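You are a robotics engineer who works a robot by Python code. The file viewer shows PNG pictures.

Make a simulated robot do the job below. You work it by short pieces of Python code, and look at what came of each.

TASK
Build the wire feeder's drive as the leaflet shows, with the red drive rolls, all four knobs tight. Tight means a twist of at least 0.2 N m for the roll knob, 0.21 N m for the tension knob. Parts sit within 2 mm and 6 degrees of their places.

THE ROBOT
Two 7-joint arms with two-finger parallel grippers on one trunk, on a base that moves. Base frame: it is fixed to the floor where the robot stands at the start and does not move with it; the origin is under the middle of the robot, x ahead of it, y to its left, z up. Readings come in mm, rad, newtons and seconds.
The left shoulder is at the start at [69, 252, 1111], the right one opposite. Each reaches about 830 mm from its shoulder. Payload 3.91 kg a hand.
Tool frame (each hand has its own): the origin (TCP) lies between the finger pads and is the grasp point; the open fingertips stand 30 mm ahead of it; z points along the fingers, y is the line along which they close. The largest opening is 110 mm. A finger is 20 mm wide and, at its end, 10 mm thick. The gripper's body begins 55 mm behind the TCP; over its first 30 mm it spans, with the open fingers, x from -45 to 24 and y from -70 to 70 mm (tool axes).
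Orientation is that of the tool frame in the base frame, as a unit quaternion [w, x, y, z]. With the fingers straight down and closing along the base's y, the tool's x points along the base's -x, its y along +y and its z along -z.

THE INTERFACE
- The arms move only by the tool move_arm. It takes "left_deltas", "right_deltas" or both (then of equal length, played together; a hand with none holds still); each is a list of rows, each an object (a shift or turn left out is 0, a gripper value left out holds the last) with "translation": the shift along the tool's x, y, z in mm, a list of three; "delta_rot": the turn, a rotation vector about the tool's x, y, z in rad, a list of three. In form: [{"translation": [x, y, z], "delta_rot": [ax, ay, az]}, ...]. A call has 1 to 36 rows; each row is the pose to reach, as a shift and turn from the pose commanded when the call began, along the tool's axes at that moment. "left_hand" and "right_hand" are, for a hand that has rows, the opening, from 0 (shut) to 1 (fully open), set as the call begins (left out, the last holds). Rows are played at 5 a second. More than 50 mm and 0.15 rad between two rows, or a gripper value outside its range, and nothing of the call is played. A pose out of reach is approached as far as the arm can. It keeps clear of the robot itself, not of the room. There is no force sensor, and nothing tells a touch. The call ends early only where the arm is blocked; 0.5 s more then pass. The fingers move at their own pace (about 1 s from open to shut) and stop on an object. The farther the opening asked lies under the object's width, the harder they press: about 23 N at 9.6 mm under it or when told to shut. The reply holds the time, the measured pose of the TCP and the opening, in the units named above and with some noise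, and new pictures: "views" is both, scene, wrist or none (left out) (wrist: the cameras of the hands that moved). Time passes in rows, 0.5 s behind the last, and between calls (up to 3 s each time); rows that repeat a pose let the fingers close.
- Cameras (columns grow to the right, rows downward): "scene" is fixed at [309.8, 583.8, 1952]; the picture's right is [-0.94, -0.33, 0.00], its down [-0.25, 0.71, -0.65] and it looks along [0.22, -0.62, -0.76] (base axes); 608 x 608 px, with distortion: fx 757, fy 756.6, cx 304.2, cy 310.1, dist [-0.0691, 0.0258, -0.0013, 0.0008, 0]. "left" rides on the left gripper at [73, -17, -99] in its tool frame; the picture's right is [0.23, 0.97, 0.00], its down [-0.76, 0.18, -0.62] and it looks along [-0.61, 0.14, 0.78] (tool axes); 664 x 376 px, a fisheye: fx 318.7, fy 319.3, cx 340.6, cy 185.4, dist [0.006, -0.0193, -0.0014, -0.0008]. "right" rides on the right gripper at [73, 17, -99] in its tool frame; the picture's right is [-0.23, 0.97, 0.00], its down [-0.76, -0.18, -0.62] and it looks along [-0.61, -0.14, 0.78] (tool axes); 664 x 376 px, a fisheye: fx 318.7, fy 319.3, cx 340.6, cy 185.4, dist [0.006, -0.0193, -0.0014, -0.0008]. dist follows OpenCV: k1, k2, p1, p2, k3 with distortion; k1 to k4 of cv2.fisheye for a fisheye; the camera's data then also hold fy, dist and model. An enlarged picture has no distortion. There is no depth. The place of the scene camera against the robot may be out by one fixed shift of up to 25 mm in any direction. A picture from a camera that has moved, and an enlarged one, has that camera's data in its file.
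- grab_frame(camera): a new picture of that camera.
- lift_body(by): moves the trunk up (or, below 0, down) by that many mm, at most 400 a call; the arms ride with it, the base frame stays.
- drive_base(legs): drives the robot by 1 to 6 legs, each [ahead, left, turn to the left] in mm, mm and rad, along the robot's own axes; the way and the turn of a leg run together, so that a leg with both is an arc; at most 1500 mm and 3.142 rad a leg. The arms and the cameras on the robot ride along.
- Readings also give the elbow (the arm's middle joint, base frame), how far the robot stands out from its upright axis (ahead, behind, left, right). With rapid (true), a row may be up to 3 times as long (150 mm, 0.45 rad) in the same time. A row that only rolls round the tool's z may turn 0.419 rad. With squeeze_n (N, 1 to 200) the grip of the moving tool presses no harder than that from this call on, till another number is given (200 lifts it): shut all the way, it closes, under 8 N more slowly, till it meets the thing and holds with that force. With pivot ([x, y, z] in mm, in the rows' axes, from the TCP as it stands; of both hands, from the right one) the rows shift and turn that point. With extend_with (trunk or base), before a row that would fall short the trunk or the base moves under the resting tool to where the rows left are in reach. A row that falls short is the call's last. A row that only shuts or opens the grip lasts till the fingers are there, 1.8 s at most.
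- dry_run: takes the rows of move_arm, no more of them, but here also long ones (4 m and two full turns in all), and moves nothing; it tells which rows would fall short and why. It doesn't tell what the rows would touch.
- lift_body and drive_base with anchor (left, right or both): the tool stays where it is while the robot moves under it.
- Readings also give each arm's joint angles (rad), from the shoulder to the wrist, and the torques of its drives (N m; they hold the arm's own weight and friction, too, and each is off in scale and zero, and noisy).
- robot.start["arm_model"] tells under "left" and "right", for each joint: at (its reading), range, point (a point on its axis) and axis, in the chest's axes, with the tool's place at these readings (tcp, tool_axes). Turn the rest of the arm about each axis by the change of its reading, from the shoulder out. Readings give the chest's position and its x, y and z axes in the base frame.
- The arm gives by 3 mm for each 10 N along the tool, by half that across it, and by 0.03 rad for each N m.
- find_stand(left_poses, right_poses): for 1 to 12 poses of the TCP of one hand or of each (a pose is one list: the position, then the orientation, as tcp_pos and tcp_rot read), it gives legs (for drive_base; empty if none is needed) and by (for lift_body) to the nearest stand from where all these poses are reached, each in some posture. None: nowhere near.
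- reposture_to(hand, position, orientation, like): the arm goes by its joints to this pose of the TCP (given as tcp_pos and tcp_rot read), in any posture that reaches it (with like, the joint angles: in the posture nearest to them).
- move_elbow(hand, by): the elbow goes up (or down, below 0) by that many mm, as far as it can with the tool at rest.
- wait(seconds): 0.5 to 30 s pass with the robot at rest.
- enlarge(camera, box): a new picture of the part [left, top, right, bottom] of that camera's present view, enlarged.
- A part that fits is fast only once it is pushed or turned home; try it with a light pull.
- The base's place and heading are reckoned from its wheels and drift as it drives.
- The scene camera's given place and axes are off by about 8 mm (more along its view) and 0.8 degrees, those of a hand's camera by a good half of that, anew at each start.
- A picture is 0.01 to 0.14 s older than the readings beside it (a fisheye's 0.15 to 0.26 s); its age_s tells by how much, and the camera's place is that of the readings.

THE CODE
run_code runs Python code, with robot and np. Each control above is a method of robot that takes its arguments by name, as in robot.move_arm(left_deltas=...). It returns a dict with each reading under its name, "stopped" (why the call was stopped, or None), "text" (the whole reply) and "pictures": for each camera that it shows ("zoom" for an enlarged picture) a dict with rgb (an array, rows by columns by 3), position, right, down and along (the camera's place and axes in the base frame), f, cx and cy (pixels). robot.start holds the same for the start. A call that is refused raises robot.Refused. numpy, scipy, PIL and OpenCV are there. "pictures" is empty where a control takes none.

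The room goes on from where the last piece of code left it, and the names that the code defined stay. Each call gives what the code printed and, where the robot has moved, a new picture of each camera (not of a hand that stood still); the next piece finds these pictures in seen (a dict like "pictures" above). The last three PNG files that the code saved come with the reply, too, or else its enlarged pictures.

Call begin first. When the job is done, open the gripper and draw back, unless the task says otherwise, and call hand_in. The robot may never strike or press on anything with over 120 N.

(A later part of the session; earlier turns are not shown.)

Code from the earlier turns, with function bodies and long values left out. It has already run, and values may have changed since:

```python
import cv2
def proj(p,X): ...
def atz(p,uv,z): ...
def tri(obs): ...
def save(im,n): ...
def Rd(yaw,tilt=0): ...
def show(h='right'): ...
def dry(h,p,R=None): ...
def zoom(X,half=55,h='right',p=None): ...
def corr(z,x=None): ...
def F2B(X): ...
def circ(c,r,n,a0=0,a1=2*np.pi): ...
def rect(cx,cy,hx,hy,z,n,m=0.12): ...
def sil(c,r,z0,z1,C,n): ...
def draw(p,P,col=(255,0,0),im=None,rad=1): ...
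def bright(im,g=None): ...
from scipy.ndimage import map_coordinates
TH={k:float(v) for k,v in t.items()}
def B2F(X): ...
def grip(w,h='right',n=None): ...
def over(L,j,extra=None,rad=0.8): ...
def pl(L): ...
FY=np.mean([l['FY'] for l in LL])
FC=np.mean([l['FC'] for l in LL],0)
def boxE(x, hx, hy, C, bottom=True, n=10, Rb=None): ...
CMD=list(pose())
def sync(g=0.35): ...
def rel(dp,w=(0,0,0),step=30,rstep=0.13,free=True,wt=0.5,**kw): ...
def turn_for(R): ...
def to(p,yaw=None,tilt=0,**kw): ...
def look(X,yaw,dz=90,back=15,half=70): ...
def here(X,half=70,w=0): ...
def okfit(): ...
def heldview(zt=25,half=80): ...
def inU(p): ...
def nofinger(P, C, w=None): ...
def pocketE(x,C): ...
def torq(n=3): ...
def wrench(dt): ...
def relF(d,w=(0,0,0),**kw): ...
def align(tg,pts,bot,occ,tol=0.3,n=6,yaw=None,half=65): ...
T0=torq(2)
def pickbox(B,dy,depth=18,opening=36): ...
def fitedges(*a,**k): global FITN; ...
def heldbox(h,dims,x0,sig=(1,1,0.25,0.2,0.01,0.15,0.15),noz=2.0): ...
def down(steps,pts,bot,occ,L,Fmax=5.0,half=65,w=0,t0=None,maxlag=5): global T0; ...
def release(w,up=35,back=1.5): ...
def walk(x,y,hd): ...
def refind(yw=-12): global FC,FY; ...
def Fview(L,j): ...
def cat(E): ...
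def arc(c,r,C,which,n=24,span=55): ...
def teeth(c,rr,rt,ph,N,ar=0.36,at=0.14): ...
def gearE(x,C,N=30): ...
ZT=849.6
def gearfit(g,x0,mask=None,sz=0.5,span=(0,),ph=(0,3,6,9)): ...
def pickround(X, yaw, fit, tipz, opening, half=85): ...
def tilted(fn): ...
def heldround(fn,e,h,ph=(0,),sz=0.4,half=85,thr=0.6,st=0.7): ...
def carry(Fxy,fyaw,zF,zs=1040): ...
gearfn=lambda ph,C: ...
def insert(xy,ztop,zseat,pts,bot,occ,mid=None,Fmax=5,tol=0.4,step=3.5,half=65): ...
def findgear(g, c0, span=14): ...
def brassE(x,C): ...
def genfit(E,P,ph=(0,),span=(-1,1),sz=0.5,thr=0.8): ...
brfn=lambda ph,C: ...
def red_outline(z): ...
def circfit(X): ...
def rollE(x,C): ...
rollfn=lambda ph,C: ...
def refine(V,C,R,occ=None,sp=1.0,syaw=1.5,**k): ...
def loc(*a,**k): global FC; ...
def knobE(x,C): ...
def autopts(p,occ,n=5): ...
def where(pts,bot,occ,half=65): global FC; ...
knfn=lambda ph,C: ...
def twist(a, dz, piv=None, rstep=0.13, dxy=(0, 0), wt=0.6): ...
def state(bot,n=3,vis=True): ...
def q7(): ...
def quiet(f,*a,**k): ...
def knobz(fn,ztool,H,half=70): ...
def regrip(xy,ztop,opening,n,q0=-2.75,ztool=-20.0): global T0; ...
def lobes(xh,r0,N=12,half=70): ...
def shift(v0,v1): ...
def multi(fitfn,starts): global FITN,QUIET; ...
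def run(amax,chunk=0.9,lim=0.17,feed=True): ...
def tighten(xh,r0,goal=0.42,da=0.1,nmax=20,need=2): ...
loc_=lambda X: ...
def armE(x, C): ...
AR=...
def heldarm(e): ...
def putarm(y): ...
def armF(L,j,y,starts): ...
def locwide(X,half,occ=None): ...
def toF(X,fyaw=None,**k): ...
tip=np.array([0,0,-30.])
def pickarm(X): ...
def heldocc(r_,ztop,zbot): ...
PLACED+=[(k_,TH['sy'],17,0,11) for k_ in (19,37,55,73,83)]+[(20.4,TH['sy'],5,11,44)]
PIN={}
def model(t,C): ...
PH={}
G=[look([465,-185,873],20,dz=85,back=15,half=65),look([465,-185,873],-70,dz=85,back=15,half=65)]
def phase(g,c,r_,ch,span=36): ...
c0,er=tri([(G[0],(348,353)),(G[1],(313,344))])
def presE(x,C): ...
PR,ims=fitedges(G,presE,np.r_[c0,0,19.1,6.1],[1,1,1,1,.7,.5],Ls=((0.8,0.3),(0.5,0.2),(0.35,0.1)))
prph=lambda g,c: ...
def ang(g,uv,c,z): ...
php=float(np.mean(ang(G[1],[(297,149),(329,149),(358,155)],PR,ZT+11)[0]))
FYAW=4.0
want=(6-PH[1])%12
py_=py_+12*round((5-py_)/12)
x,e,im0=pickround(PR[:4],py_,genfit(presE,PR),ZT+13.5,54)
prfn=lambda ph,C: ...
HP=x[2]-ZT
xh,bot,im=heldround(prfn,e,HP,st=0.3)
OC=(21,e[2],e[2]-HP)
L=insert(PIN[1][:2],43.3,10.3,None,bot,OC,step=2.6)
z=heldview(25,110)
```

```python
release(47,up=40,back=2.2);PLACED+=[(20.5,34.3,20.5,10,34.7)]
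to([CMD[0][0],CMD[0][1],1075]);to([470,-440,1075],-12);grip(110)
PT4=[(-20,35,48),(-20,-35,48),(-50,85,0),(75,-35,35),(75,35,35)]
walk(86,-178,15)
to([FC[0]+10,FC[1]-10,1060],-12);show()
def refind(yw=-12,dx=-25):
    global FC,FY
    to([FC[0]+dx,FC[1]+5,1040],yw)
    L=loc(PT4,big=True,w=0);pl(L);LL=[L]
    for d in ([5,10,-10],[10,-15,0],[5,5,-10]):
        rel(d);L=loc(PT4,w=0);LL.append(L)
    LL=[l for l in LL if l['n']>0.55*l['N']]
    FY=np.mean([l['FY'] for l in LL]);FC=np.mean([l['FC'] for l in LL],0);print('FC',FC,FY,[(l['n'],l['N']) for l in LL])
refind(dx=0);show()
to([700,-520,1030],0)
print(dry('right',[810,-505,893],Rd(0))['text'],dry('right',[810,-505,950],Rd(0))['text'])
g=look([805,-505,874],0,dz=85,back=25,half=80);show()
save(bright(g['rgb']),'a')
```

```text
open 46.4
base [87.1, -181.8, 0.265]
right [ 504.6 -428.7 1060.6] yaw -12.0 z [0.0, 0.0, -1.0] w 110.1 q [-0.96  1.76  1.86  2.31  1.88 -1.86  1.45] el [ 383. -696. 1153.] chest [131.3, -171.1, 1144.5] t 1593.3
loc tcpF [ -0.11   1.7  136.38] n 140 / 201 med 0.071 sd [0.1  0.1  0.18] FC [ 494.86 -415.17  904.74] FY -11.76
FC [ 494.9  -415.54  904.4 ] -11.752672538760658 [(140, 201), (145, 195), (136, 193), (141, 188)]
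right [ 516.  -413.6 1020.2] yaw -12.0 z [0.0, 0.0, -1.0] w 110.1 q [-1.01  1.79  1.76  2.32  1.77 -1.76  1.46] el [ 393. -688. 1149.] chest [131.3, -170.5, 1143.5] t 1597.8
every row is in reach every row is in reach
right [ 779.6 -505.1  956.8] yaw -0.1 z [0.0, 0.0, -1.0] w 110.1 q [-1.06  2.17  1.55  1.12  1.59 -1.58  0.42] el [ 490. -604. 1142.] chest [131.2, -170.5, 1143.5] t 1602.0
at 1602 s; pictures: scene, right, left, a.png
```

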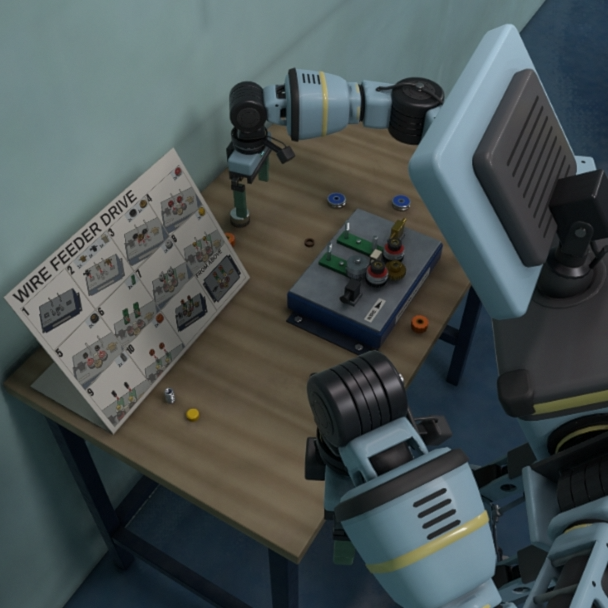

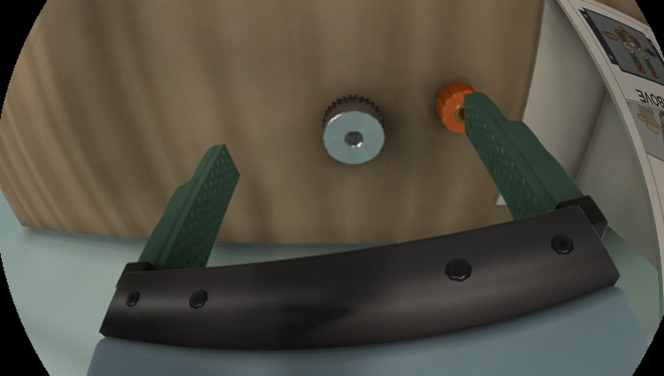

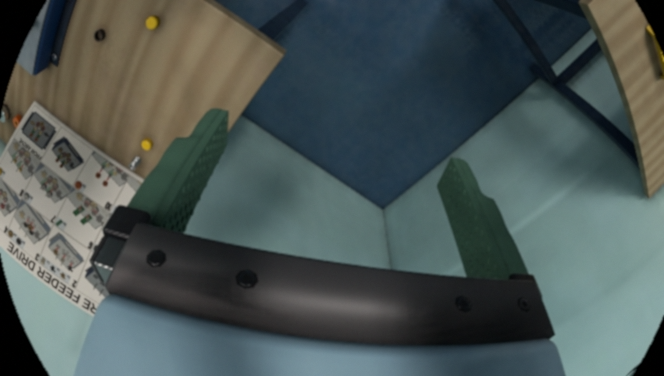

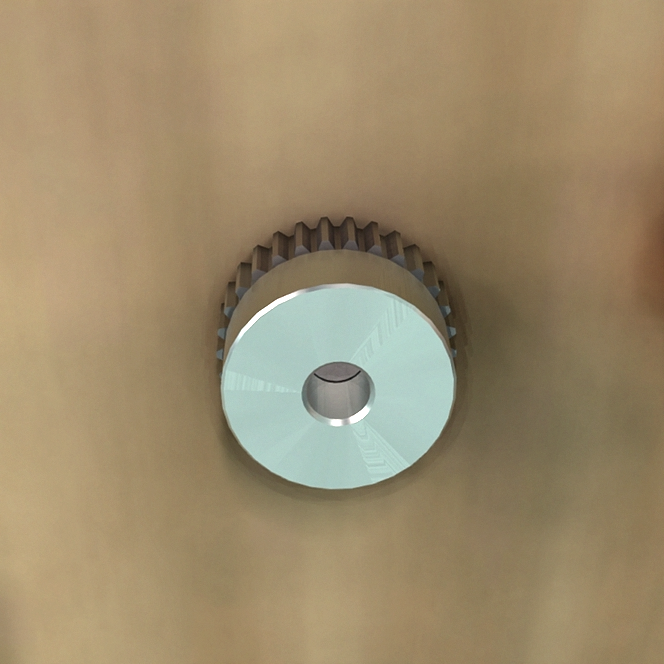

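```python
c0=atz(g,(338,394),874.3);x,ims=genfit(presE,PR)(g,np.r_[c0,0]);print(x)
php=phase(g,[x[0],x[1],ZT+11.5],20.1,lambda im:im[...,2]-im[...,0]);print(php,ang(g,[(325,243),(350,244)],x,ZT+11));php=php[0]
FYAW=-4.0
want=(6-PH[-1])%12;py_=(php+FYAW-want)%12;py_=py_+12*round((-12-py_)/12);print('pick yaw',py_)
grip(54)
x,e,im0=pickround(x,py_,genfit(presE,PR),ZT+13.5,54);show()
assert np.hypot(e[0],e[1])<2.5
print(grip(0))
HP=24.3
to(CMD[0]+[0,0,25],step=6);to(CMD[0]+[-60,-10,80],step=15)
carry(PIN[-1][:2],FYAW,49.6+HP-e[2]+6,zs=1050)
xh,bot,im=heldround(prfn,e,HP,st=0.3)
OC=(21,e[2],e[2]-HP)
L=where(None,bot,OC);pl(L);print(L['b'],HP)
assert FITN>60 and L['n']>60 and np.hypot(*(L['b'][:2]-PIN[-1][:2]))<3
L=insert(PIN[-1][:2],43.3,10.3,None,bot,OC,step=3.5)
z=heldview(25,110);save(np.hstack([im[:560,50:610],bright(z['rgb'])[:560]]),'a')
```

```text
best inliers 91
[ 812.18 -504.91  875.02   -0.  ]
(np.float64(5.100944231736525), np.float64(0.6893961738743029)) (array([5.11, 5.32]), array([20.06, 19.86]))
pick yaw -13.842008140288186
best inliers 95
hover [ 813.58 -504.6   873.94    0.  ]
best inliers 96
at grasp [ 813.53 -504.7   874.77    0.  ] in upright tool [  0.32  -0.46 -19.64] tcp z 894.407967014816
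right [ 813.8 -505.2  893.9] yaw -13.7 z [-0.002, 0.002, -1.0] w 53.8 q [-1.02  2.33  1.18  0.84  1.84 -1.36  0.5 ] el [ 514. -557. 1142.] chest [131.2, -170.2, 1142.2] t 1609.3
38.4
right [ 506.3 -453.8 1003.9] yaw -15.5 z [0.001, -0.004, -1.0] w 38.4 q [-0.37  1.65  1.05  2.35  1.75 -1.68  1.39] el [ 351. -713. 1155.] chest [131.3, -170.2, 1142.2] t 1622.4
best inliers 86
held [  0.4   -0.21 -19.6   -0.    -0.1    0.03] bottom [  0.39  -0.26 -43.9 ]
loc tcpF [ 19.9  -34.42  99.87] n 145 / 165 med 0.027 sd [0.16 0.11 0.15] FC [ 494.43 -415.83  904.23] FY -11.76
[ 19.59 -34.34  55.97] 24.3
 align [ 19.55 -34.35  55.98] n 143 med 0.028 sd [0.16 0.11 0.15] yaw -3.84
 align [ 21.48 -34.9   46.07] n 136 med 0.035 sd [0.16 0.1  0.14] yaw -3.80
 align [ 21.47 -34.91  46.05] n 131 med 0.027 sd [0.16 0.1  0.14] yaw -3.80
 align [ 20.18 -34.66  45.76] n 139 med 0.043 sd [0.16 0.1  0.14] yaw -3.81
 down [ 20.34 -34.73  44.01] lag 0.2 F [ 0.23 -0.   -0.32] t7 -0.01 n 140 w 38.4
 down [ 20.32 -34.32  42.39] lag 0.1 F [ 0.12  0.03 -0.35] t7 0.02 n 139 w 38.4
 down [ 19.86 -33.62  41.06] lag 0.3 F [ 0.07 -0.26 -0.12] t7 -0.03 n 131 w 38.4
 down [ 20.36 -33.82  37.88] lag 0.3 F [ 0.08 -0.02 -0.19] t7 -0.01 n 131 w 38.4
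 down [ 20.23 -34.28  34.84] lag 0.5 F [ 0.24  0.07 -0.22] t7 0.01 n 116 w 38.4
 down [ 20.5  -34.23  32.09] lag 1.0 F [ 0.28  0.08 -0.48] t7 0.02 n 117 w 38.4
 down [ 20.43 -34.27  28.2 ] lag 0.3 F [-0.12  0.06 -0.14] t7 0.00 n 110 w 38.4
 down [ 20.   -33.47  25.84] lag 1.2 F [ 0.28 -0.22 -0.33] t7 0.01 n 96 w 38.5
 down [ 19.86 -33.89  22.79] lag 1.3 F [ 0.42 -0.01  0.19] t7 -0.01 n 83 w 38.5
 down [ 20.6  -33.51  19.53] lag 1.3 F [-0.05  0.17 -0.44] t7 -0.00 n 79 w 38.5
 down [ 20.54 -33.56  16.33] lag 1.3 F [ 0.18 -0.09 -0.25] t7 -0.00 n 75 w 38.5
 down [ 20.54 -33.77  12.95] lag 1.2 F [ 0.11  0.13 -0.67] t7 -0.01 n 75 w 38.5
 down [ 20.57 -33.8   10.97] lag 0.7 F [ 0.23 -0.07 -0.44] t7 -0.02 n 72 w 38.5
 down [ 20.55 -34.21  10.8 ] lag 2.0 F [-2.58 -0.9   4.07] t7 -0.01 n 70 w 38.5
 down [ 20.57 -34.1   10.74] lag 2.9 F [ 0.02 -0.57  3.96] t7 -0.02 n 74 w 38.5
 down [ 20.58 -34.06  10.74] lag 3.9 F [-0.26 -0.78  6.78] t7 0.03 n 70 w 38.5
at 1668 s; pictures: scene, right, a.png
```

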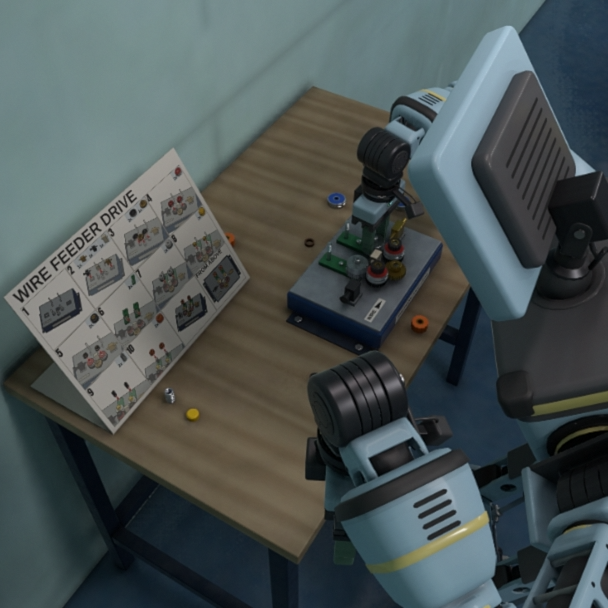

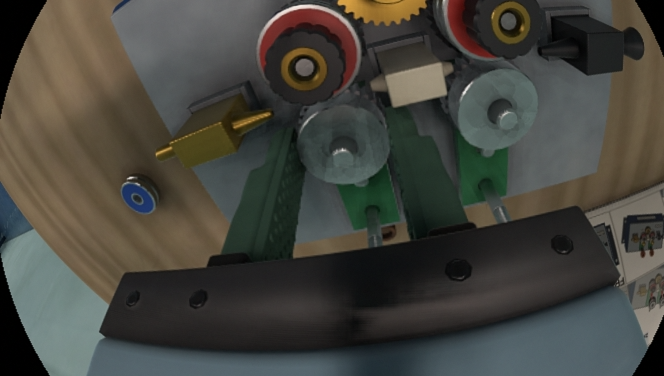

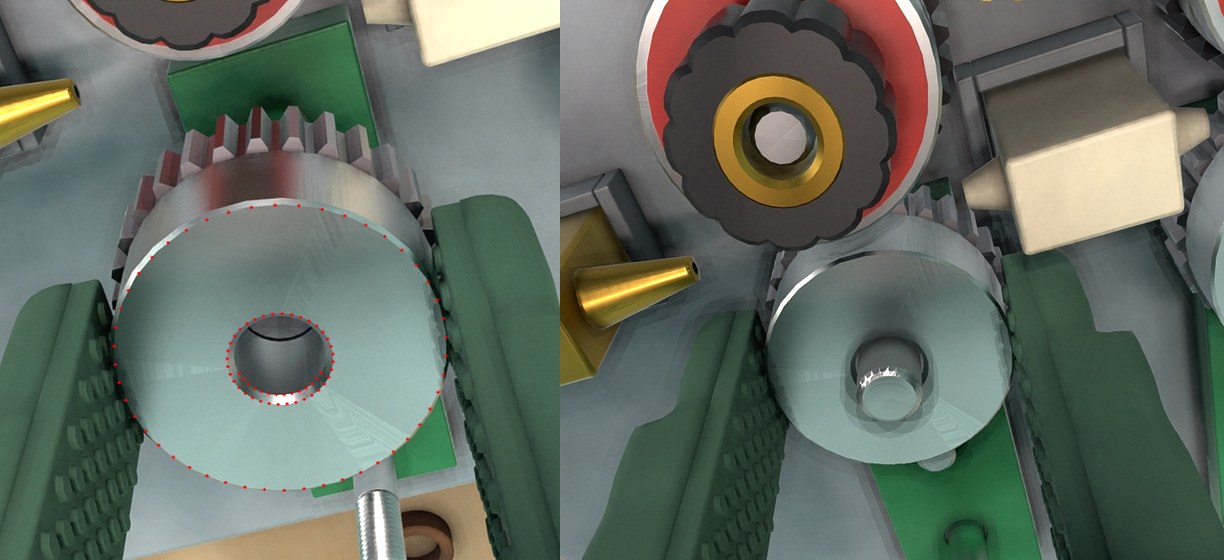

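```python
release(47,up=40,back=3);PLACED+=[(20.5,-34.3,20.5,10,35)]
to([CMD[0][0],CMD[0][1],1075]);grip(110)
walk(-8,82,30);refind()
VV=[]
for X,yw in (([10,0,110],0),([25,-15,110],90),([25,15,110],-90)):
    toF(X,yw);L=where(None,np.zeros(3),None);pl(L)
    for y in (1,-1): L['V'].append(zoom(F2B([20.5,y*34.5,36]),60,p=corr(L['V'][0])))
    VV.append(L)
ims=[]
def pinE(x,C): return cat([circ(x[:3],x[3],24),circ((x[4],x[5],x[6]),PR[4],48)]+sil(x[:2],4.95,x[6]+1,x[2]-1.5,C,5))
for j,s_ in ((-2,1),(-1,-1)):
    x,im=multi(lambda h_:fitedges([Fview(L,j) for L in VV],pinE,[20.5,s_*34.4,h_,3.95,20.5,s_*34.4,34.8],[.5,.5,1,.2,.5,.5,1],vsig=0.1,Ls=((0.7,0.3),(0.5,0.2),(0.35,0.1)),thr=0.6),(42.5,43.3,44.1));print(x);PIN[s_]=x[:3];ims.append(im[1][130:530,130:530])
to([490,-200,1030],0);grip(60)
G=[look([480,-58,862],20,dz=70,back=15,half=55),look([480,-58,862],110,dz=70,back=15,half=55)];show()
save(np.hstack(ims+[bright(g['rgb'])[130:530,130:530] for g in G]),'a')
```

```text
open 46.6
base [-10.8, 81.9, 0.525]
loc tcpF [-26.31   3.62 136.19] n 211 / 340 med 0.073 sd [0.11 0.11 0.14] FC [ 495.5  -419.18  904.72] FY -11.83
FC [ 495.23 -419.72  904.38] -11.810850217903486 [(211, 340), (203, 307), (171, 238), (158, 203)]
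loc tcpF [ 10.52  -0.03 110.93] n 128 / 191 med 0.076 sd [0.18 0.13 0.19] FC [ 494.53 -419.71  904.14] FY -11.82
loc tcpF [ 25.2  -13.75 110.68] n 237 / 325 med 0.054 sd [0.09 0.09 0.12] FC [ 495.13 -420.    904.06] FY -11.85
loc tcpF [ 25.21  15.82 111.57] n 225 / 289 med 0.058 sd [0.08 0.08 0.11] FC [ 494.58 -420.14  904.13] FY -11.83
best inliers 145
[20.82 34.29 42.52  4.1  20.94 34.29 34.2 ]
best inliers 161
[ 20.8  -34.32  42.38   4.08  21.   -34.28  34.25]
right [484.2 -71.  932.6] yaw 110.1 z [0.0, -0.0, -1.0] w 59.5 q [-0.66  1.64  1.08  2.32  1.56 -1.51 -0.58] el [ 386. -359. 1142.] chest [29.9, 105.4, 1141.3] t 1709.5
at 1709 s; pictures: scene, right, left, a.png
```

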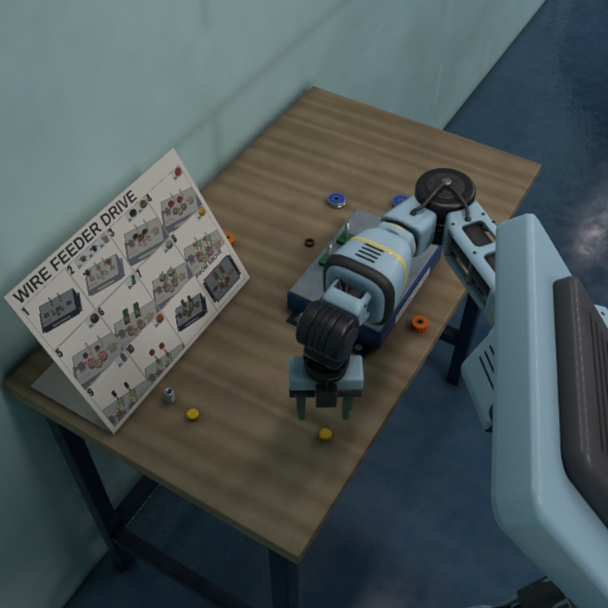

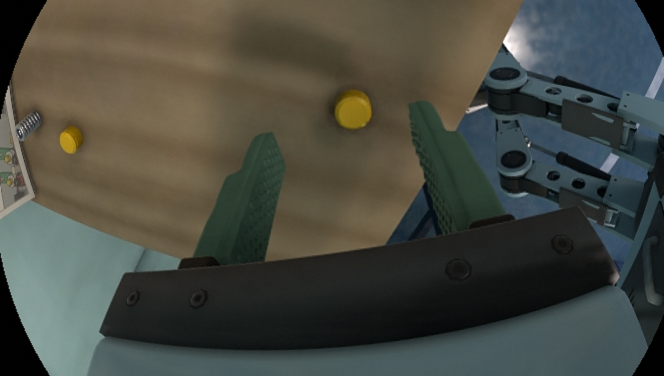

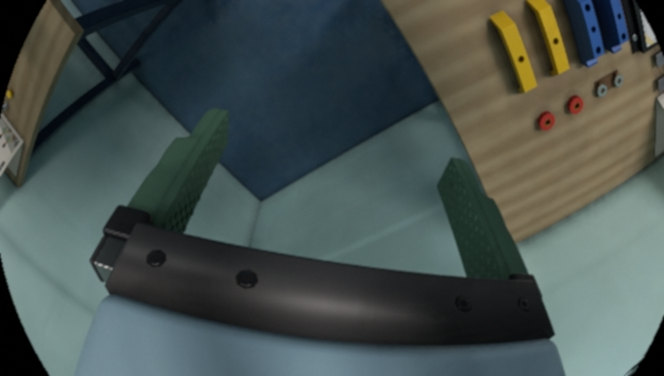

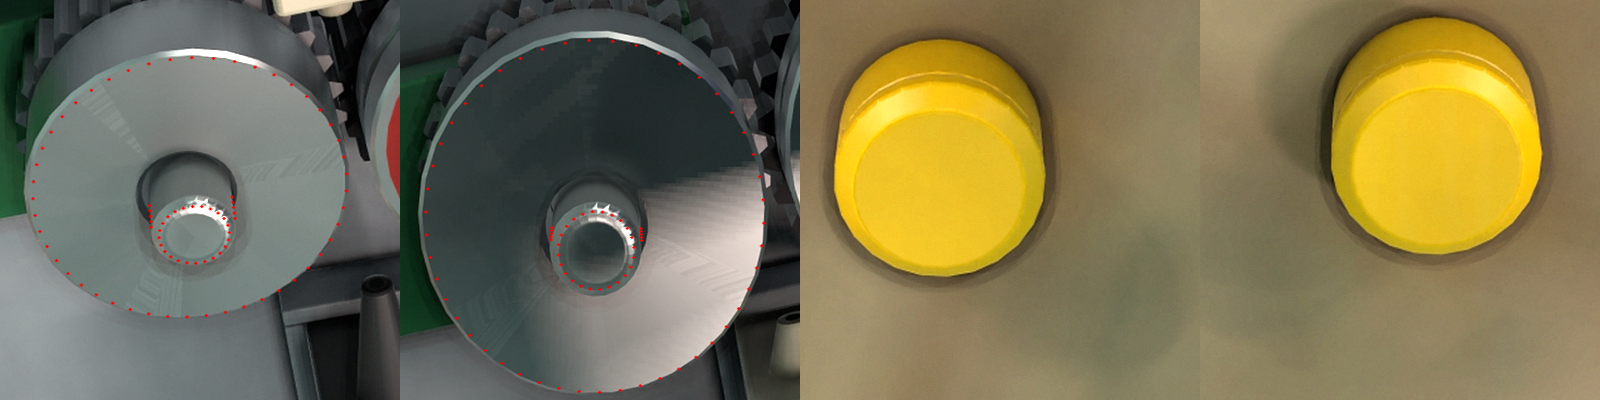

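```python
c0,er=tri([(G[0],(940-800+130,186+130)),(G[1],(1440-1200+130,163+130))]);print(c0,er)
def capE(x,C):
    c=np.array(x[:3])
    return cat([arc(c,x[4],C,'all',36),arc(c-[0,0,x[6]],x[5],C,'far',24,85),arc(c-[0,0,x[7]],x[5],C,'near',24,75)]+sil(c[:2],x[5],c[2]-x[7],c[2]-x[6],C,5))
CP,ims=fitedges(G,capE,np.r_[c0,0,8.3,10.4,2,c0[2]-ZT],[1,1,1,1,.7,.7,.7,1],Ls=((1.0,0.3),(0.5,0.2),(0.35,0.1)),thr=0.5)
HC=CP[7]
x,e,im0=pickround(CP[:4],60,genfit(capE,CP,thr=0.5),ZT+3.2,38);show()
assert np.hypot(e[0],e[1])<2.5
print(grip(0))
capfn=lambda ph,C:capE(np.r_[0,0,0,ph,CP[4:]],C)
carry(PIN[-1][:2],0,50+HC-e[2]+4,zs=1040)
xh,bot,im=heldround(capfn,e,HC,st=0.3,half=65,thr=0.5)
OC=(11,e[2],e[2]-HC)
L=where(None,bot,OC);pl(L);print(L['b'],HC)
save(np.hstack([ims[0][130:530,100:500],im0[130:530,130:530],im[130:530,130:530]]),'a')
```

```text
[476.88 -64.02 862.38] [0.22, 0.22]
fit [477.09 -63.88 862.76  -0.     8.23  10.3    1.7   11.95] sd [0.3  0.31 0.63 1.   0.04 0.05 0.15 0.19] in 180/188 med 0.023 shift [-0.07  0.06 -0.24  0.03 -0.08  0.18]
best inliers 87
hover [477.64 -63.57 862.54   0.  ]
best inliers 85
at grasp [477.27 -63.33 863.3    0.  ] in upright tool [  0.66   0.13 -20.77] tcp z 884.0782023745538
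right [477.6 -63.5 885.2] yaw 60.2 z [0.001, 0.005, -1.0] w 37.6 q [-0.7   1.69  0.93  2.31  1.44 -1.36  0.34] el [ 395. -352. 1139.] chest [29.9, 105.5, 1141.3] t 1716.6
20.1
right [ 508.2 -457.1  991.2] yaw -12.1 z [0.002, -0.004, -1.0] w 20.1 q [-0.74  1.06  1.6   1.6   1.4  -1.9   0.23] el [ 213. -428. 1085.] chest [30.7, 105.0, 1141.5] t 1727.6
best inliers 48
held [  0.82  -0.14 -20.54   0.    -0.1   -0.14] bottom [  0.85  -0.16 -32.49]
loc tcpF [ 19.77 -33.91  87.42] n 145 / 177 med 0.048 sd [0.09 0.07 0.1 ] FC [ 495.2  -420.14  904.64] FY -11.76
[ 18.99 -33.88  54.92] 11.953304114264434
at 1728 s; pictures: scene, right, a.png
```

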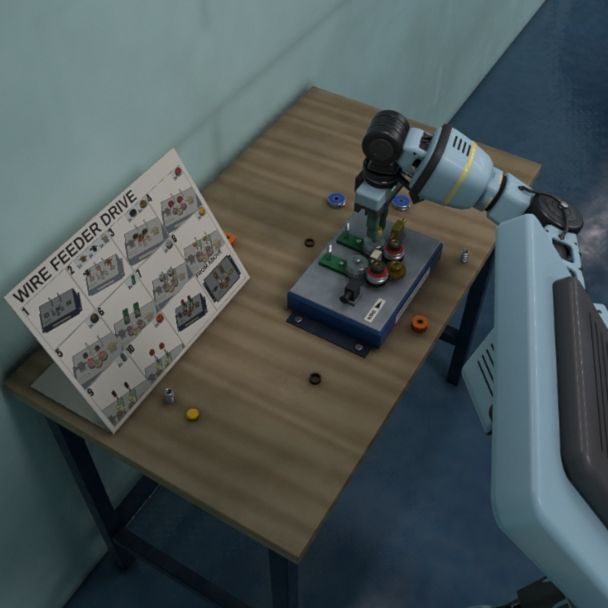

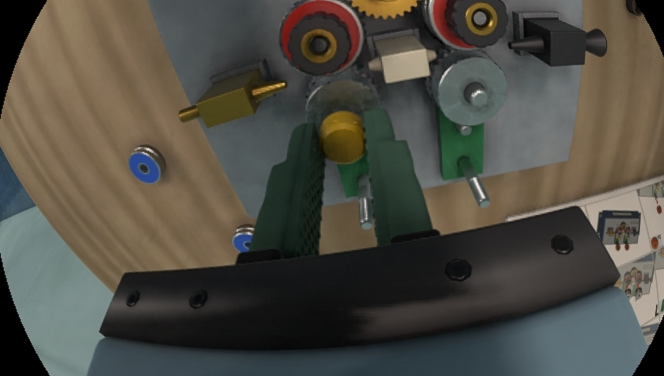

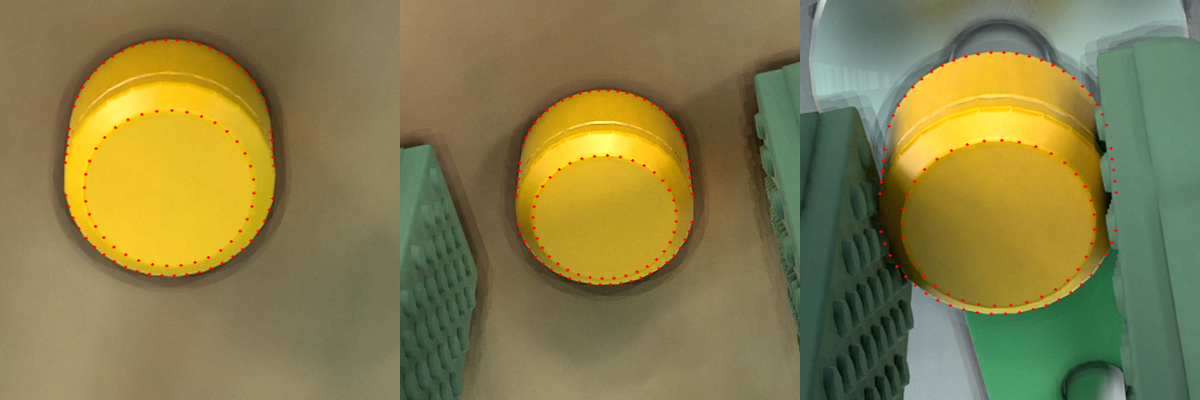

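```python
bot=np.array([0.55,-0.1,-33.1])
L=align([PIN[-1][0],PIN[-1][1],45],None,bot,OC,tol=0.35,n=5)
L=down([1.5,1.5,1,1,1.5,1.5,1.5,1,1,1,1,1,1,1,1,1,1],None,bot,OC,L,12,maxlag=6)
xh2,bot2,im=heldround(capfn,xh,HC,st=0.5,half=65,thr=0.5,sz=1.5)
save(im[80:560,100:560],'a')
```

```text
align [ 19.29 -33.95  54.32] n 139 med 0.048 sd [0.09 0.07 0.1 ] yaw -0.33
 align [ 21.27 -33.58  46.43] n 137 med 0.044 sd [0.09 0.07 0.1 ] yaw -0.30
 align [ 21.77 -34.4   44.43] n 140 med 0.049 sd [0.09 0.07 0.1 ] yaw -0.32
 align [ 20.89 -34.97  44.38] n 126 med 0.047 sd [0.09 0.07 0.1 ] yaw -0.31
 align [ 20.4  -34.12  45.41] n 130 med 0.051 sd [0.09 0.07 0.11] yaw -0.30
 down [ 20.37 -34.13  44.38] lag 0.5 F [-0.08 -0.09 -0.37] t7 0.00 n 132 w 20.1
 down [ 19.57 -33.87  42.7 ] lag 0.3 F [ 0.07  0.1  -0.34] t7 -0.01 n 117 w 20.1
 down [ 19.86 -33.88  42.21] lag 0.8 F [ 0.36 -0.4   0.1 ] t7 0.01 n 121 w 20.1
 down [ 20.01 -33.95  41.18] lag 0.8 F [ 0.75 -0.24 -0.33] t7 0.01 n 116 w 20.1
 down [ 20.06 -33.94  39.66] lag 0.8 F [ 0.13 -0.01 -0.58] t7 -0.01 n 128 w 20.1
 down [ 20.16 -33.92  37.58] lag 0.2 F [-0.08  0.1  -0.26] t7 -0.02 n 112 w 20.1
 down [ 20.07 -33.95  36.6 ] lag 0.7 F [ 0.05 -0.03 -0.32] t7 -0.01 n 121 w 20.1
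 down [ 20.06 -34.02  35.59] lag 0.7 F [ 0.12  0.01 -0.59] t7 0.00 n 101 w 20.1
 down [ 20.2  -33.96  35.25] lag 1.3 F [ 2.13 -0.31  3.4 ] t7 -0.03 n 112 w 20.1
 down [ 20.11 -33.97  35.31] lag 2.4 F [ 1.58 -0.53  6.4 ] t7 -0.03 n 112 w 20.1
 down [ 20.04 -33.94  35.3 ] lag 3.4 F [ 1.62 -0.91  8.44] t7 0.00 n 111 w 20.1
 down [ 19.92 -33.97  35.3 ] lag 4.4 F [ 1.29 -1.27 10.46] t7 -0.03 n 108 w 20.1
 down [ 19.87 -33.94  35.29] lag 5.4 F [ 1.2  -1.15 10.65] t7 -0.01 n 106 w 20.1
 down [ 19.98 -33.82  34.58] lag 5.7 F [-1.03 -2.01 13.88] t7 -0.03 n 109 w 20.1
best inliers 49
held [  0.82  -0.11 -19.73  -0.    -0.31  -0.41] bottom [  0.91  -0.18 -31.68]
at 1764 s; pictures: scene, right, a.png
```

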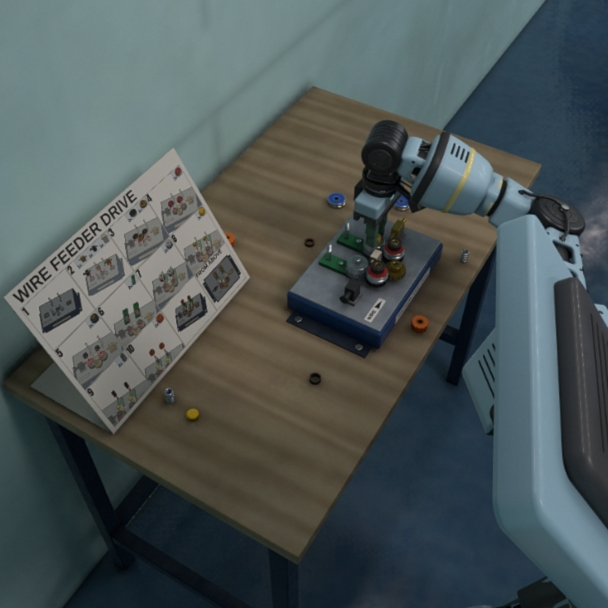

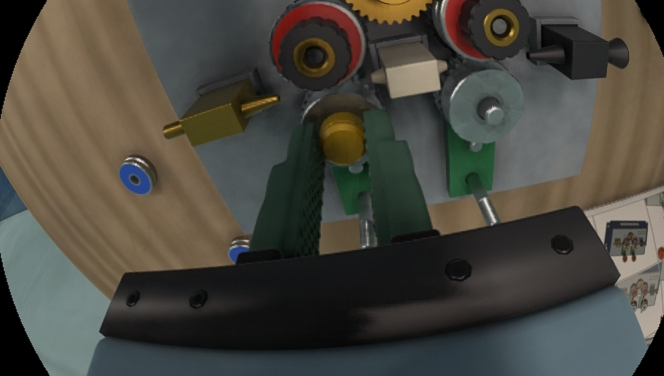

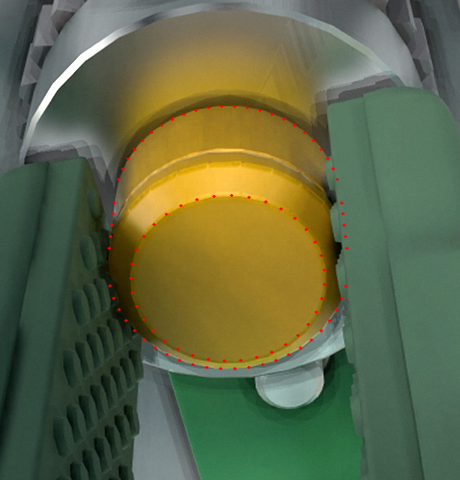

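```python
for dz in (4.5,1.5,1.0,1.0,1.0):
    relF([0,0,dz],step=1,free=False,wt=0.7);L=where(None,bot,OC);F=wrench(torq(2)-T0);print(dz,L['b'],F)
    if F[2]<-4: break
xh2,bot2,im=heldround(capfn,xh2,HC,st=0.5,half=65,thr=0.5,sz=1.5)
save(im[80:560,100:560],'a')
```

```text
4.5 [ 20.11 -33.81  34.64] [ 0.36 -0.57  2.16]
1.5 [ 20.09 -33.82  34.63] [ 0.02 -0.03 -0.81]
1.0 [ 20.11 -34.01  34.77] [-0.22  0.06 -2.86]
1.0 [ 20.3  -34.16  35.68] [-0.13  0.12 -3.3 ]
1.0 [ 20.46 -34.29  36.51] [-0.1  -0.02 -3.69]
best inliers 49
held [  0.88  -0.14 -19.63   0.    -0.3   -0.34] bottom [  0.95  -0.21 -31.58]
at 1775 s; pictures: scene, a.png
```

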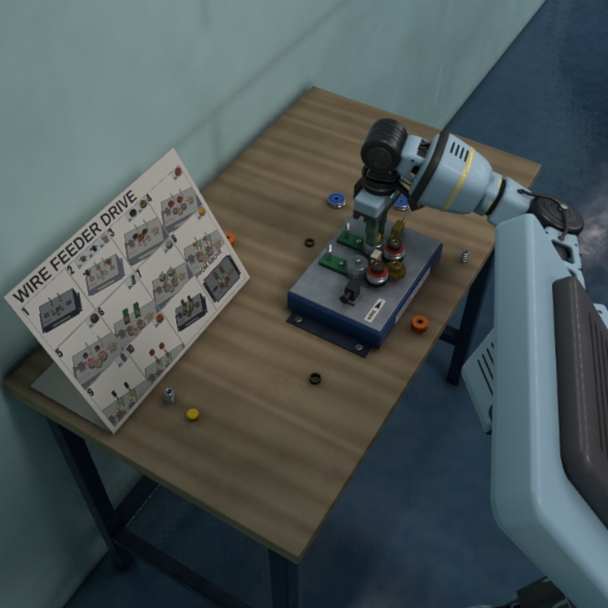

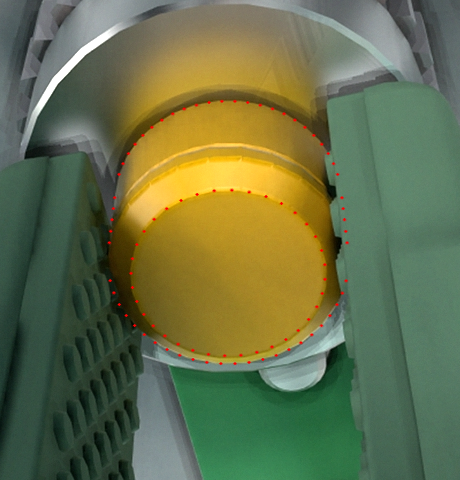

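```python
t0=T0;L.pop('zc',None)
L=down([1.5,1.5,1.5,1,1,1],None,bot,OC,L,6,t0=t0,maxlag=8)
release(30,up=30,back=2.2);PLACED+=[(20.5,-34.3,10.5,35,47.5)]
grip(70)
toF([40,-25,105],0);L=where(None,np.zeros(3),None);pl(L)
L['V'].append(zoom(F2B([22,-34,38]),70,p=corr(L['V'][0])));L['V'].append(zoom(F2B([70,0,10]),120,p=corr(L['V'][0])))
def capF(L,j,s_):
    return multi(lambda h_:fitedges([Fview(L,j)],lambda x,C:cat([capE(np.r_[x[:3],0,CP[4:]],C),arc(np.array([x[0],x[1],x[3]]),PR[4],C,'all',48)]),[20.6,s_*34.3,h_,34.5],[.6,.6,1.5,1],vsig=0.001,Ls=((0.7,0.3),(0.5,0.2),(0.35,0.1)),thr=0.5),(46,47,48))
x,im=capF(L,-2,-1);print('cap top, roll top',x)
P=np.vstack([cat(rect(54.65+(AR[7]+AR[8])/2,y,(AR[8]-AR[7])/2,AR[9],10.1,20))[0] for y in (34.5,-34.5)])
save(np.hstack([im[0][100:600,100:600],draw(Fview(L,-1),P,im=bright(L['V'][-1]['rgb']))[100:600]]),'a')
```

```text
down [ 20.6  -34.47  35.42] lag 0.4 F [-0.15 -0.02 -3.58] t7 -0.01 n 105 w 20.1
 down [ 19.84 -34.21  34.7 ] lag 1.2 F [-0.6   0.23 -1.06] t7 -0.02 n 108 w 20.1
 down [ 19.83 -34.2   34.69] lag 2.7 F [ 0.05 -0.45  1.74] t7 0.01 n 106 w 20.1
 down [ 19.85 -34.14  34.63] lag 3.6 F [-0.17 -0.67  4.17] t7 -0.01 n 108 w 20.1
 down [ 19.85 -34.12  34.62] lag 4.6 F [-0.09 -0.74  4.5 ] t7 -0.01 n 107 w 20.1
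 down [ 19.81 -34.06  34.61] lag 5.6 F [-0.32 -1.45  8.95] t7 0.00 n 111 w 20.1
open 29.9
loc tcpF [ 39.98 -26.06 106.75] n 110 / 152 med 0.05 sd [0.21 0.11 0.24] FC [ 494.98 -419.55  903.99] FY -11.81
best inliers 106
cap top, roll top [ 19.69 -33.98  47.89  36.27]
at 1795 s; pictures: scene, right, a.png
```

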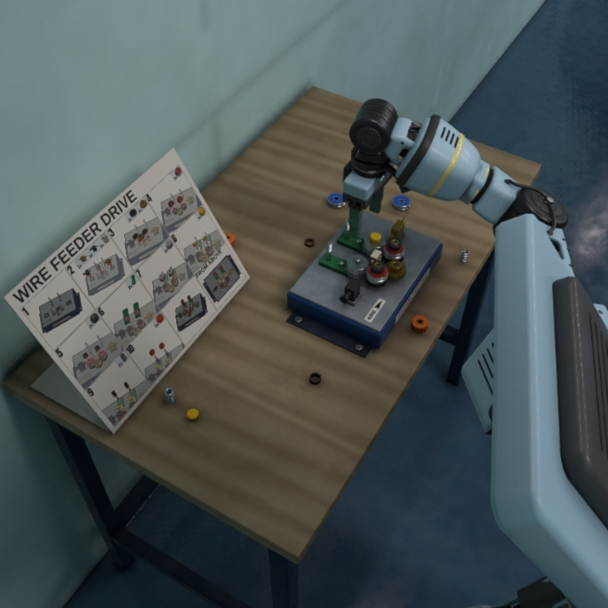

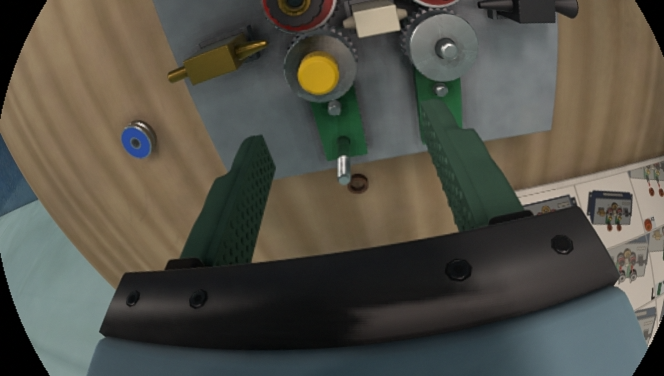

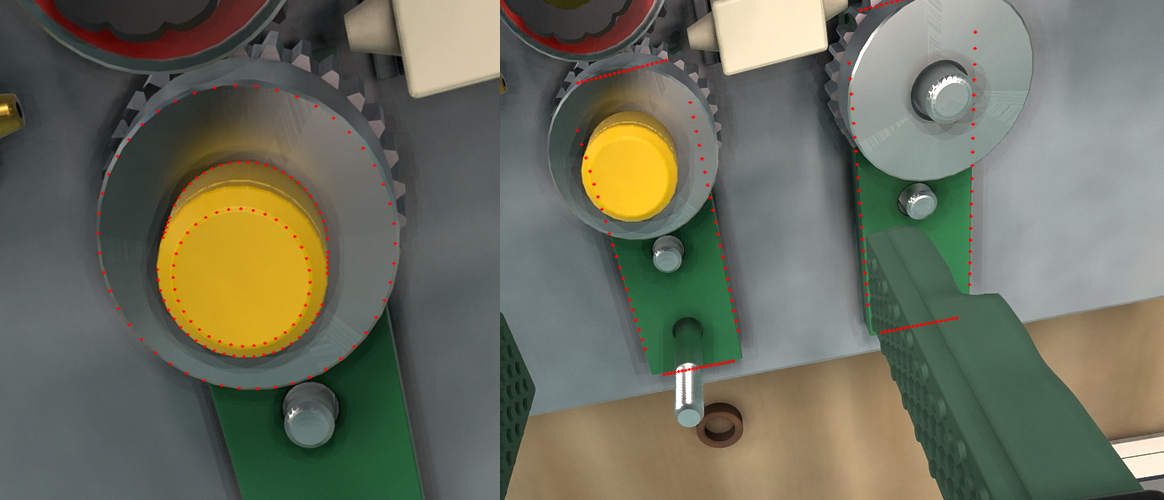

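```python
to([CMD[0][0],CMD[0][1],1040]);to([620,-120,1030],10);grip(50)
g=look([703,-25,862],10,dz=75,back=15,half=70);show()
im=g['rgb'].astype(float);m=(im[...,0]>1.0*im[...,1])&(im[...,2]<0.35*im[...,1])&(im[...,1]>60)
n_,lab,st_,cen=cv2.connectedComponentsWithStats(m.astype(np.uint8));k=1+st_[1:,4].argmax();c0=atz(g,cen[k],856);c0[2]=862.3;print(c0,st_[k])
x,e,im0=pickround(np.r_[c0,0],20,genfit(capE,CP,thr=0.5,span=(-1.5,0,1.5)),ZT+3.0,36);show()
assert np.hypot(e[0],e[1])<2.5
print(grip(0))
carry(PIN[1][:2],0,50+HC-e[2]+4,zs=1040)
xh,bot,im=heldround(capfn,e,HC,st=0.3,half=65,thr=0.5)
bot=bot+[-0.2,0,-0.4]
OC=(11,e[2],e[2]-HC)
L=align([20.6,34.3,45],None,bot,OC,tol=0.35,n=5)
L=down([1.5,1.5,1,1,1.5,1.5,1.5,1,1,1,1,1,1,1,1,1,1],None,bot,OC,L,12,maxlag=6)
xh2,bot2,im=heldround(capfn,xh,HC,st=0.5,half=65,thr=0.5,sz=1.5)
save(np.hstack([im0[80:560,100:560],im[80:560,100:560]]),'a')
```

```text
right [688.2 -28.4 936.5] yaw 10.2 z [-0.004, -0.004, -1.0] w 50.1 q [-0.87  2.09  1.25  1.44  1.7  -1.46  0.72] el [ 474. -246. 1156.] chest [32.1, 104.3, 1136.3] t 1803.1
[704.43 -26.85 862.3 ] [  239   259   157   159 18541]
best inliers 86
hover [703.45 -26.11 862.92   0.  ]
best inliers 86
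at grasp [704.36 -26.08 862.88   0.  ] in upright tool [ -0.02   0.78 -19.92] tcp z 882.7971011664927
right [703.5 -25.6 882.1] yaw 20.0 z [0.006, 0.003, -1.0] w 36.3 q [-0.9   2.14  1.14  1.36  1.73 -1.31  0.5 ] el [ 482. -232. 1146.] chest [32.4, 104.8, 1131.7] t 1809.4
20.0
right [ 521.1 -392.6  989.6] yaw -12.1 z [0.0, 0.004, -1.0] w 20.0 q [-0.78  1.11  1.58  1.75  1.49 -1.88  0.44] el [ 230. -433. 1090.] chest [33.3, 107.0, 1134.9] t 1820.4
best inliers 50
held [  0.    -0.16 -19.86  -0.    -0.09   0.01] bottom [  0.    -0.18 -31.81]
 align [21.12 33.26 53.57] n 94 med 0.052 sd [0.17 0.1  0.15] yaw -0.25
 align [21.35 35.01 44.5 ] n 104 med 0.066 sd [0.11 0.09 0.12] yaw -0.31
 align [21.29 34.96 44.46] n 92 med 0.049 sd [0.19 0.11 0.13] yaw -0.27
 align [20.33 34.46 45.41] n 124 med 0.04 sd [0.12 0.11 0.12] yaw -0.27
 down [20.4  34.43 43.13] lag -0.8 F [-0.01 -0.04  0.12] t7 0.00 n 80 w 20.0
 down [20.5  34.16 41.92] lag -0.5 F [ 0.09  0.07 -0.25] t7 -0.00 n 114 w 20.0
 down [20.41 34.5  41.28] lag -0.1 F [ 0.05  0.01 -0.18] t7 -0.01 n 131 w 20.0
 down [20.49 34.51 40.3 ] lag -0.1 F [ 0.09 -0.08 -0.04] t7 0.00 n 131 w 20.0
 down [20.51 34.48 38.26] lag -0.7 F [ 0.03  0.   -0.42] t7 0.00 n 126 w 20.0
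 down [20.5  34.45 36.78] lag -0.6 F [ 0.13  0.06 -0.49] t7 0.00 n 91 w 20.0
 down [20.5  34.61 35.36] lag -0.5 F [ 0.03  0.13 -0.06] t7 -0.00 n 126 w 20.0
 down [20.46 34.5  35.51] lag 0.6 F [-0.23 -0.51  2.85] t7 0.03 n 127 w 20.0
 down [20.43 34.51 35.55] lag 1.6 F [-0.22 -0.49  4.35] t7 0.04 n 128 w 20.0
 down [20.47 34.46 35.54] lag 2.6 F [-0.18 -0.91  6.69] t7 0.01 n 124 w 20.0
 down [20.5  34.37 35.33] lag 3.4 F [-0.32 -1.11  9.12] t7 0.04 n 117 w 20.0
 down [20.51 34.51 35.34] lag 4.4 F [-0.35 -1.41 11.31] t7 0.03 n 127 w 20.0
 down [20.54 34.54 34.9 ] lag 5.0 F [-0.38 -1.61 13.08] t7 0.01 n 123 w 20.0
best inliers 54
held [  0.01  -0.13 -19.41   0.    -0.15  -0.2 ] bottom [  0.05  -0.16 -31.37]
at 1854 s; pictures: scene, right, a.png
```

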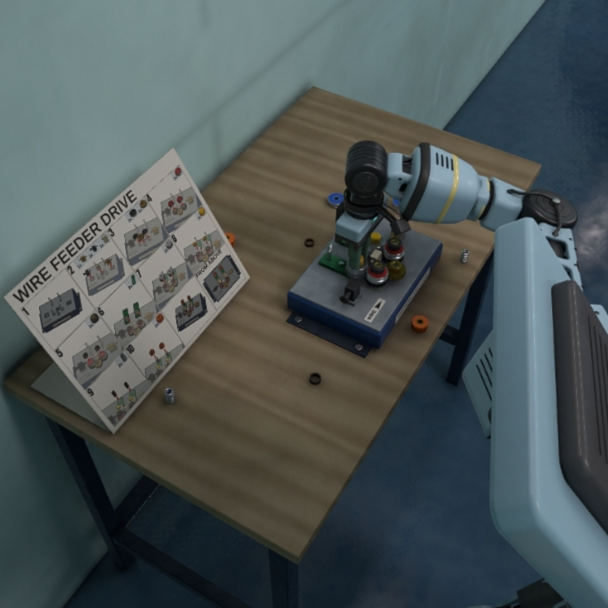

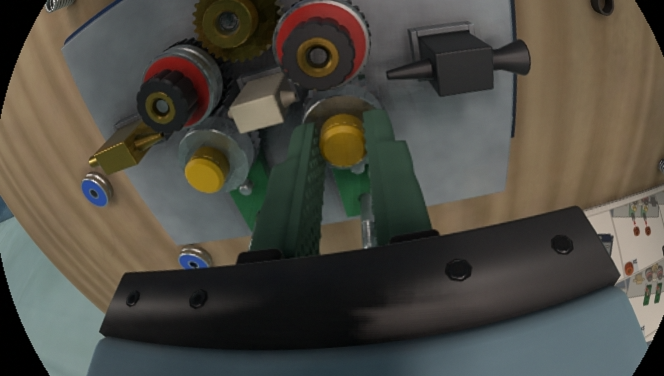

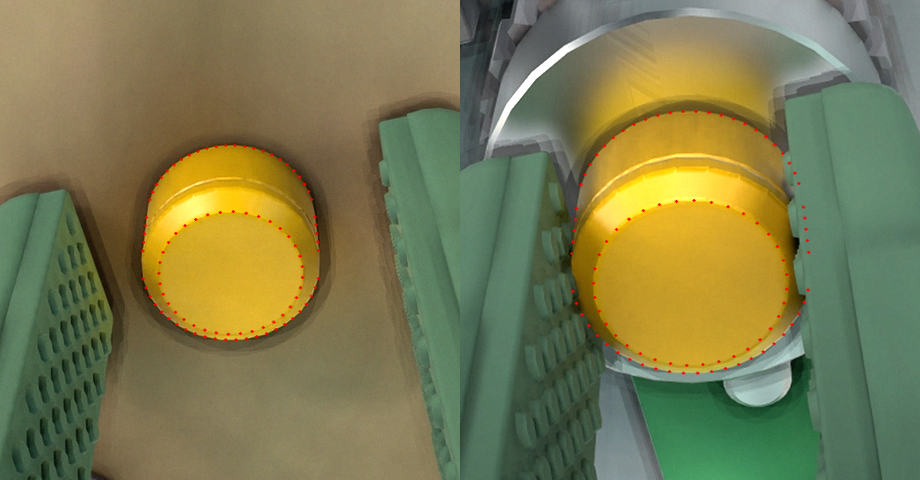

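```python
t0=T0
for dz in (4.5,1.0,1.0,0.8,0.8):
    relF([0,0,dz],step=1,free=False,wt=0.7);L=where(None,bot,OC);F=wrench(torq(2)-T0);print(dz,L['b'],F)
    if F[2]<-2.6: break
L=down([1.5,1.5,1.5,1,1],None,bot,OC,L,5,t0=t0,maxlag=8)
release(30,up=22,back=1.8);PLACED+=[(20.5,34.3,10.5,35,47.5)]
grip(3)
for y in (34.4,-34.0):
    toF([20.3,y,85],0,step=10)
    L=align([20.3,y,50.5],None,tip,None,tol=0.8,n=2)
    L=down([2,1.5,1.5,2,2,2,2,1.5],None,tip,None,L,22,maxlag=11)
    rel([0,0,20],step=4)
save(bright(heldview(30,100)['rgb'])[100:500,100:560],'a')
```

```text
4.5 [20.41 34.69 35.12] [ 0.33 -0.16  2.55]
1.0 [20.54 34.63 35.35] [-0.28  0.26 -2.8 ]
 down [20.11 34.73 35.58] lag 1.7 F [1.83 0.23 2.57] t7 0.03 n 124 w 20.0
 down [20.07 34.78 35.6 ] lag 3.3 F [ 0.17 -0.72  7.23] t7 0.04 n 126 w 20.0
open 30.0
 align [21.34 35.48 54.62] n 128 med 0.055 sd [0.14 0.13 0.12] yaw 0.22
 align [19.97 33.95 50.99] n 127 med 0.042 sd [0.17 0.12 0.11] yaw 0.22
 down [19.85 34.11 48.71] lag -0.3 F [ 0.26 -0.21  1.46] t7 -0.00 n 133 w 3.4
 down [19.71 34.18 48.65] lag 1.2 F [ 0.15 -0.57  4.89] t7 0.01 n 132 w 3.4
 down [19.81 34.17 48.65] lag 2.7 F [-0.05 -1.05  7.35] t7 0.01 n 134 w 3.4
 down [19.65 34.31 48.56] lag 4.6 F [-0.09 -1.69 11.79] t7 0.00 n 133 w 3.4
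 down [19.69 34.44 48.54] lag 6.6 F [-0.12 -2.46 16.1 ] t7 -0.01 n 135 w 3.4
 down [19.78 34.33 48.09] lag 8.1 F [-0.47 -3.05 20.39] t7 -0.02 n 127 w 3.4
 down [19.74 34.43 48.02] lag 10.0 F [-0.37 -3.66 25.3 ] t7 -0.01 n 115 w 3.4
 align [ 20.17 -33.15  55.64] n 145 med 0.045 sd [0.1  0.08 0.1 ] yaw 0.19
 align [ 20.17 -34.21  50.24] n 134 med 0.061 sd [0.1  0.08 0.11] yaw 0.22
 down [ 20.18 -34.15  48.75] lag 0.5 F [ 0.19 -0.26  2.97] t7 -0.01 n 124 w 3.4
 down [ 20.16 -34.11  48.72] lag 2.0 F [ 0.16 -0.67  5.24] t7 0.01 n 127 w 3.4
 down [ 20.14 -34.08  48.67] lag 3.4 F [ 0.06 -1.37  9.72] t7 -0.01 n 125 w 3.4
 down [ 20.11 -34.02  48.66] lag 5.4 F [-0.08 -1.7  11.83] t7 -0.03 n 128 w 3.4
 down [ 20.13 -34.06  48.62] lag 7.4 F [-1.34 -0.36 16.34] t7 -0.03 n 132 w 3.4
 down [ 20.02 -33.84  48.6 ] lag 9.4 F [-0.62 -3.46 23.01] t7 -0.00 n 129 w 3.4
at 1910 s; pictures: scene, right, a.png
```

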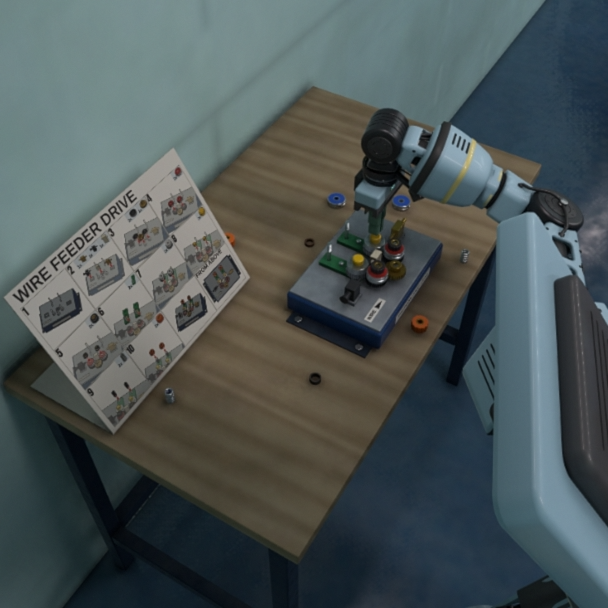

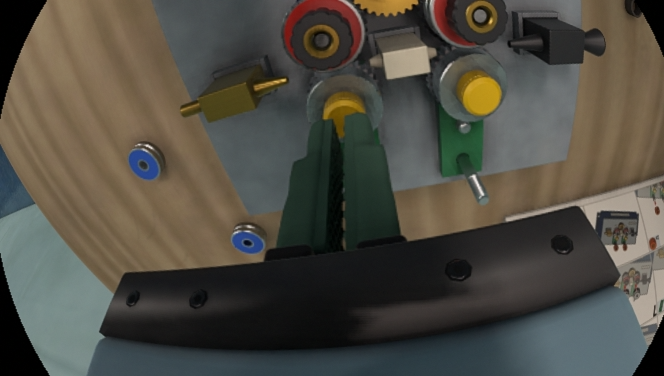

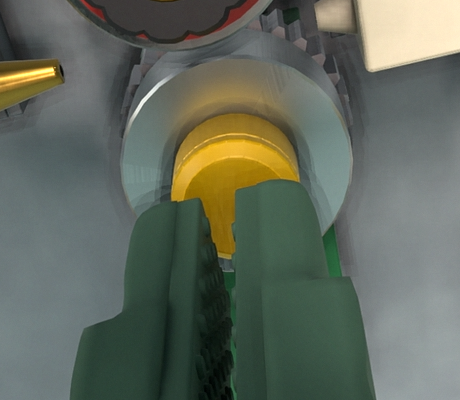

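```python
to([CMD[0][0],CMD[0][1],1040]);to([640,-120,1030],-12);grip(50)
G=[look([757,-45,875],-12,dz=75,back=20,half=60),look([757,-45,875],35,dz=85,back=35,half=60)];show()
save(np.hstack([bright(g['rgb'])[60:600,100:560] for g in G]),'a')
```

```text
right [729.  -65.2 959.5] yaw 34.9 z [0.003, -0.001, -1.0] w 49.7 q [-0.89  2.11  1.29  1.23  1.7  -1.51  0.1 ] el [ 479. -240. 1163.] chest [31.2, 105.0, 1140.5] t 1920.4
at 1920 s; pictures: scene, right, a.png
```

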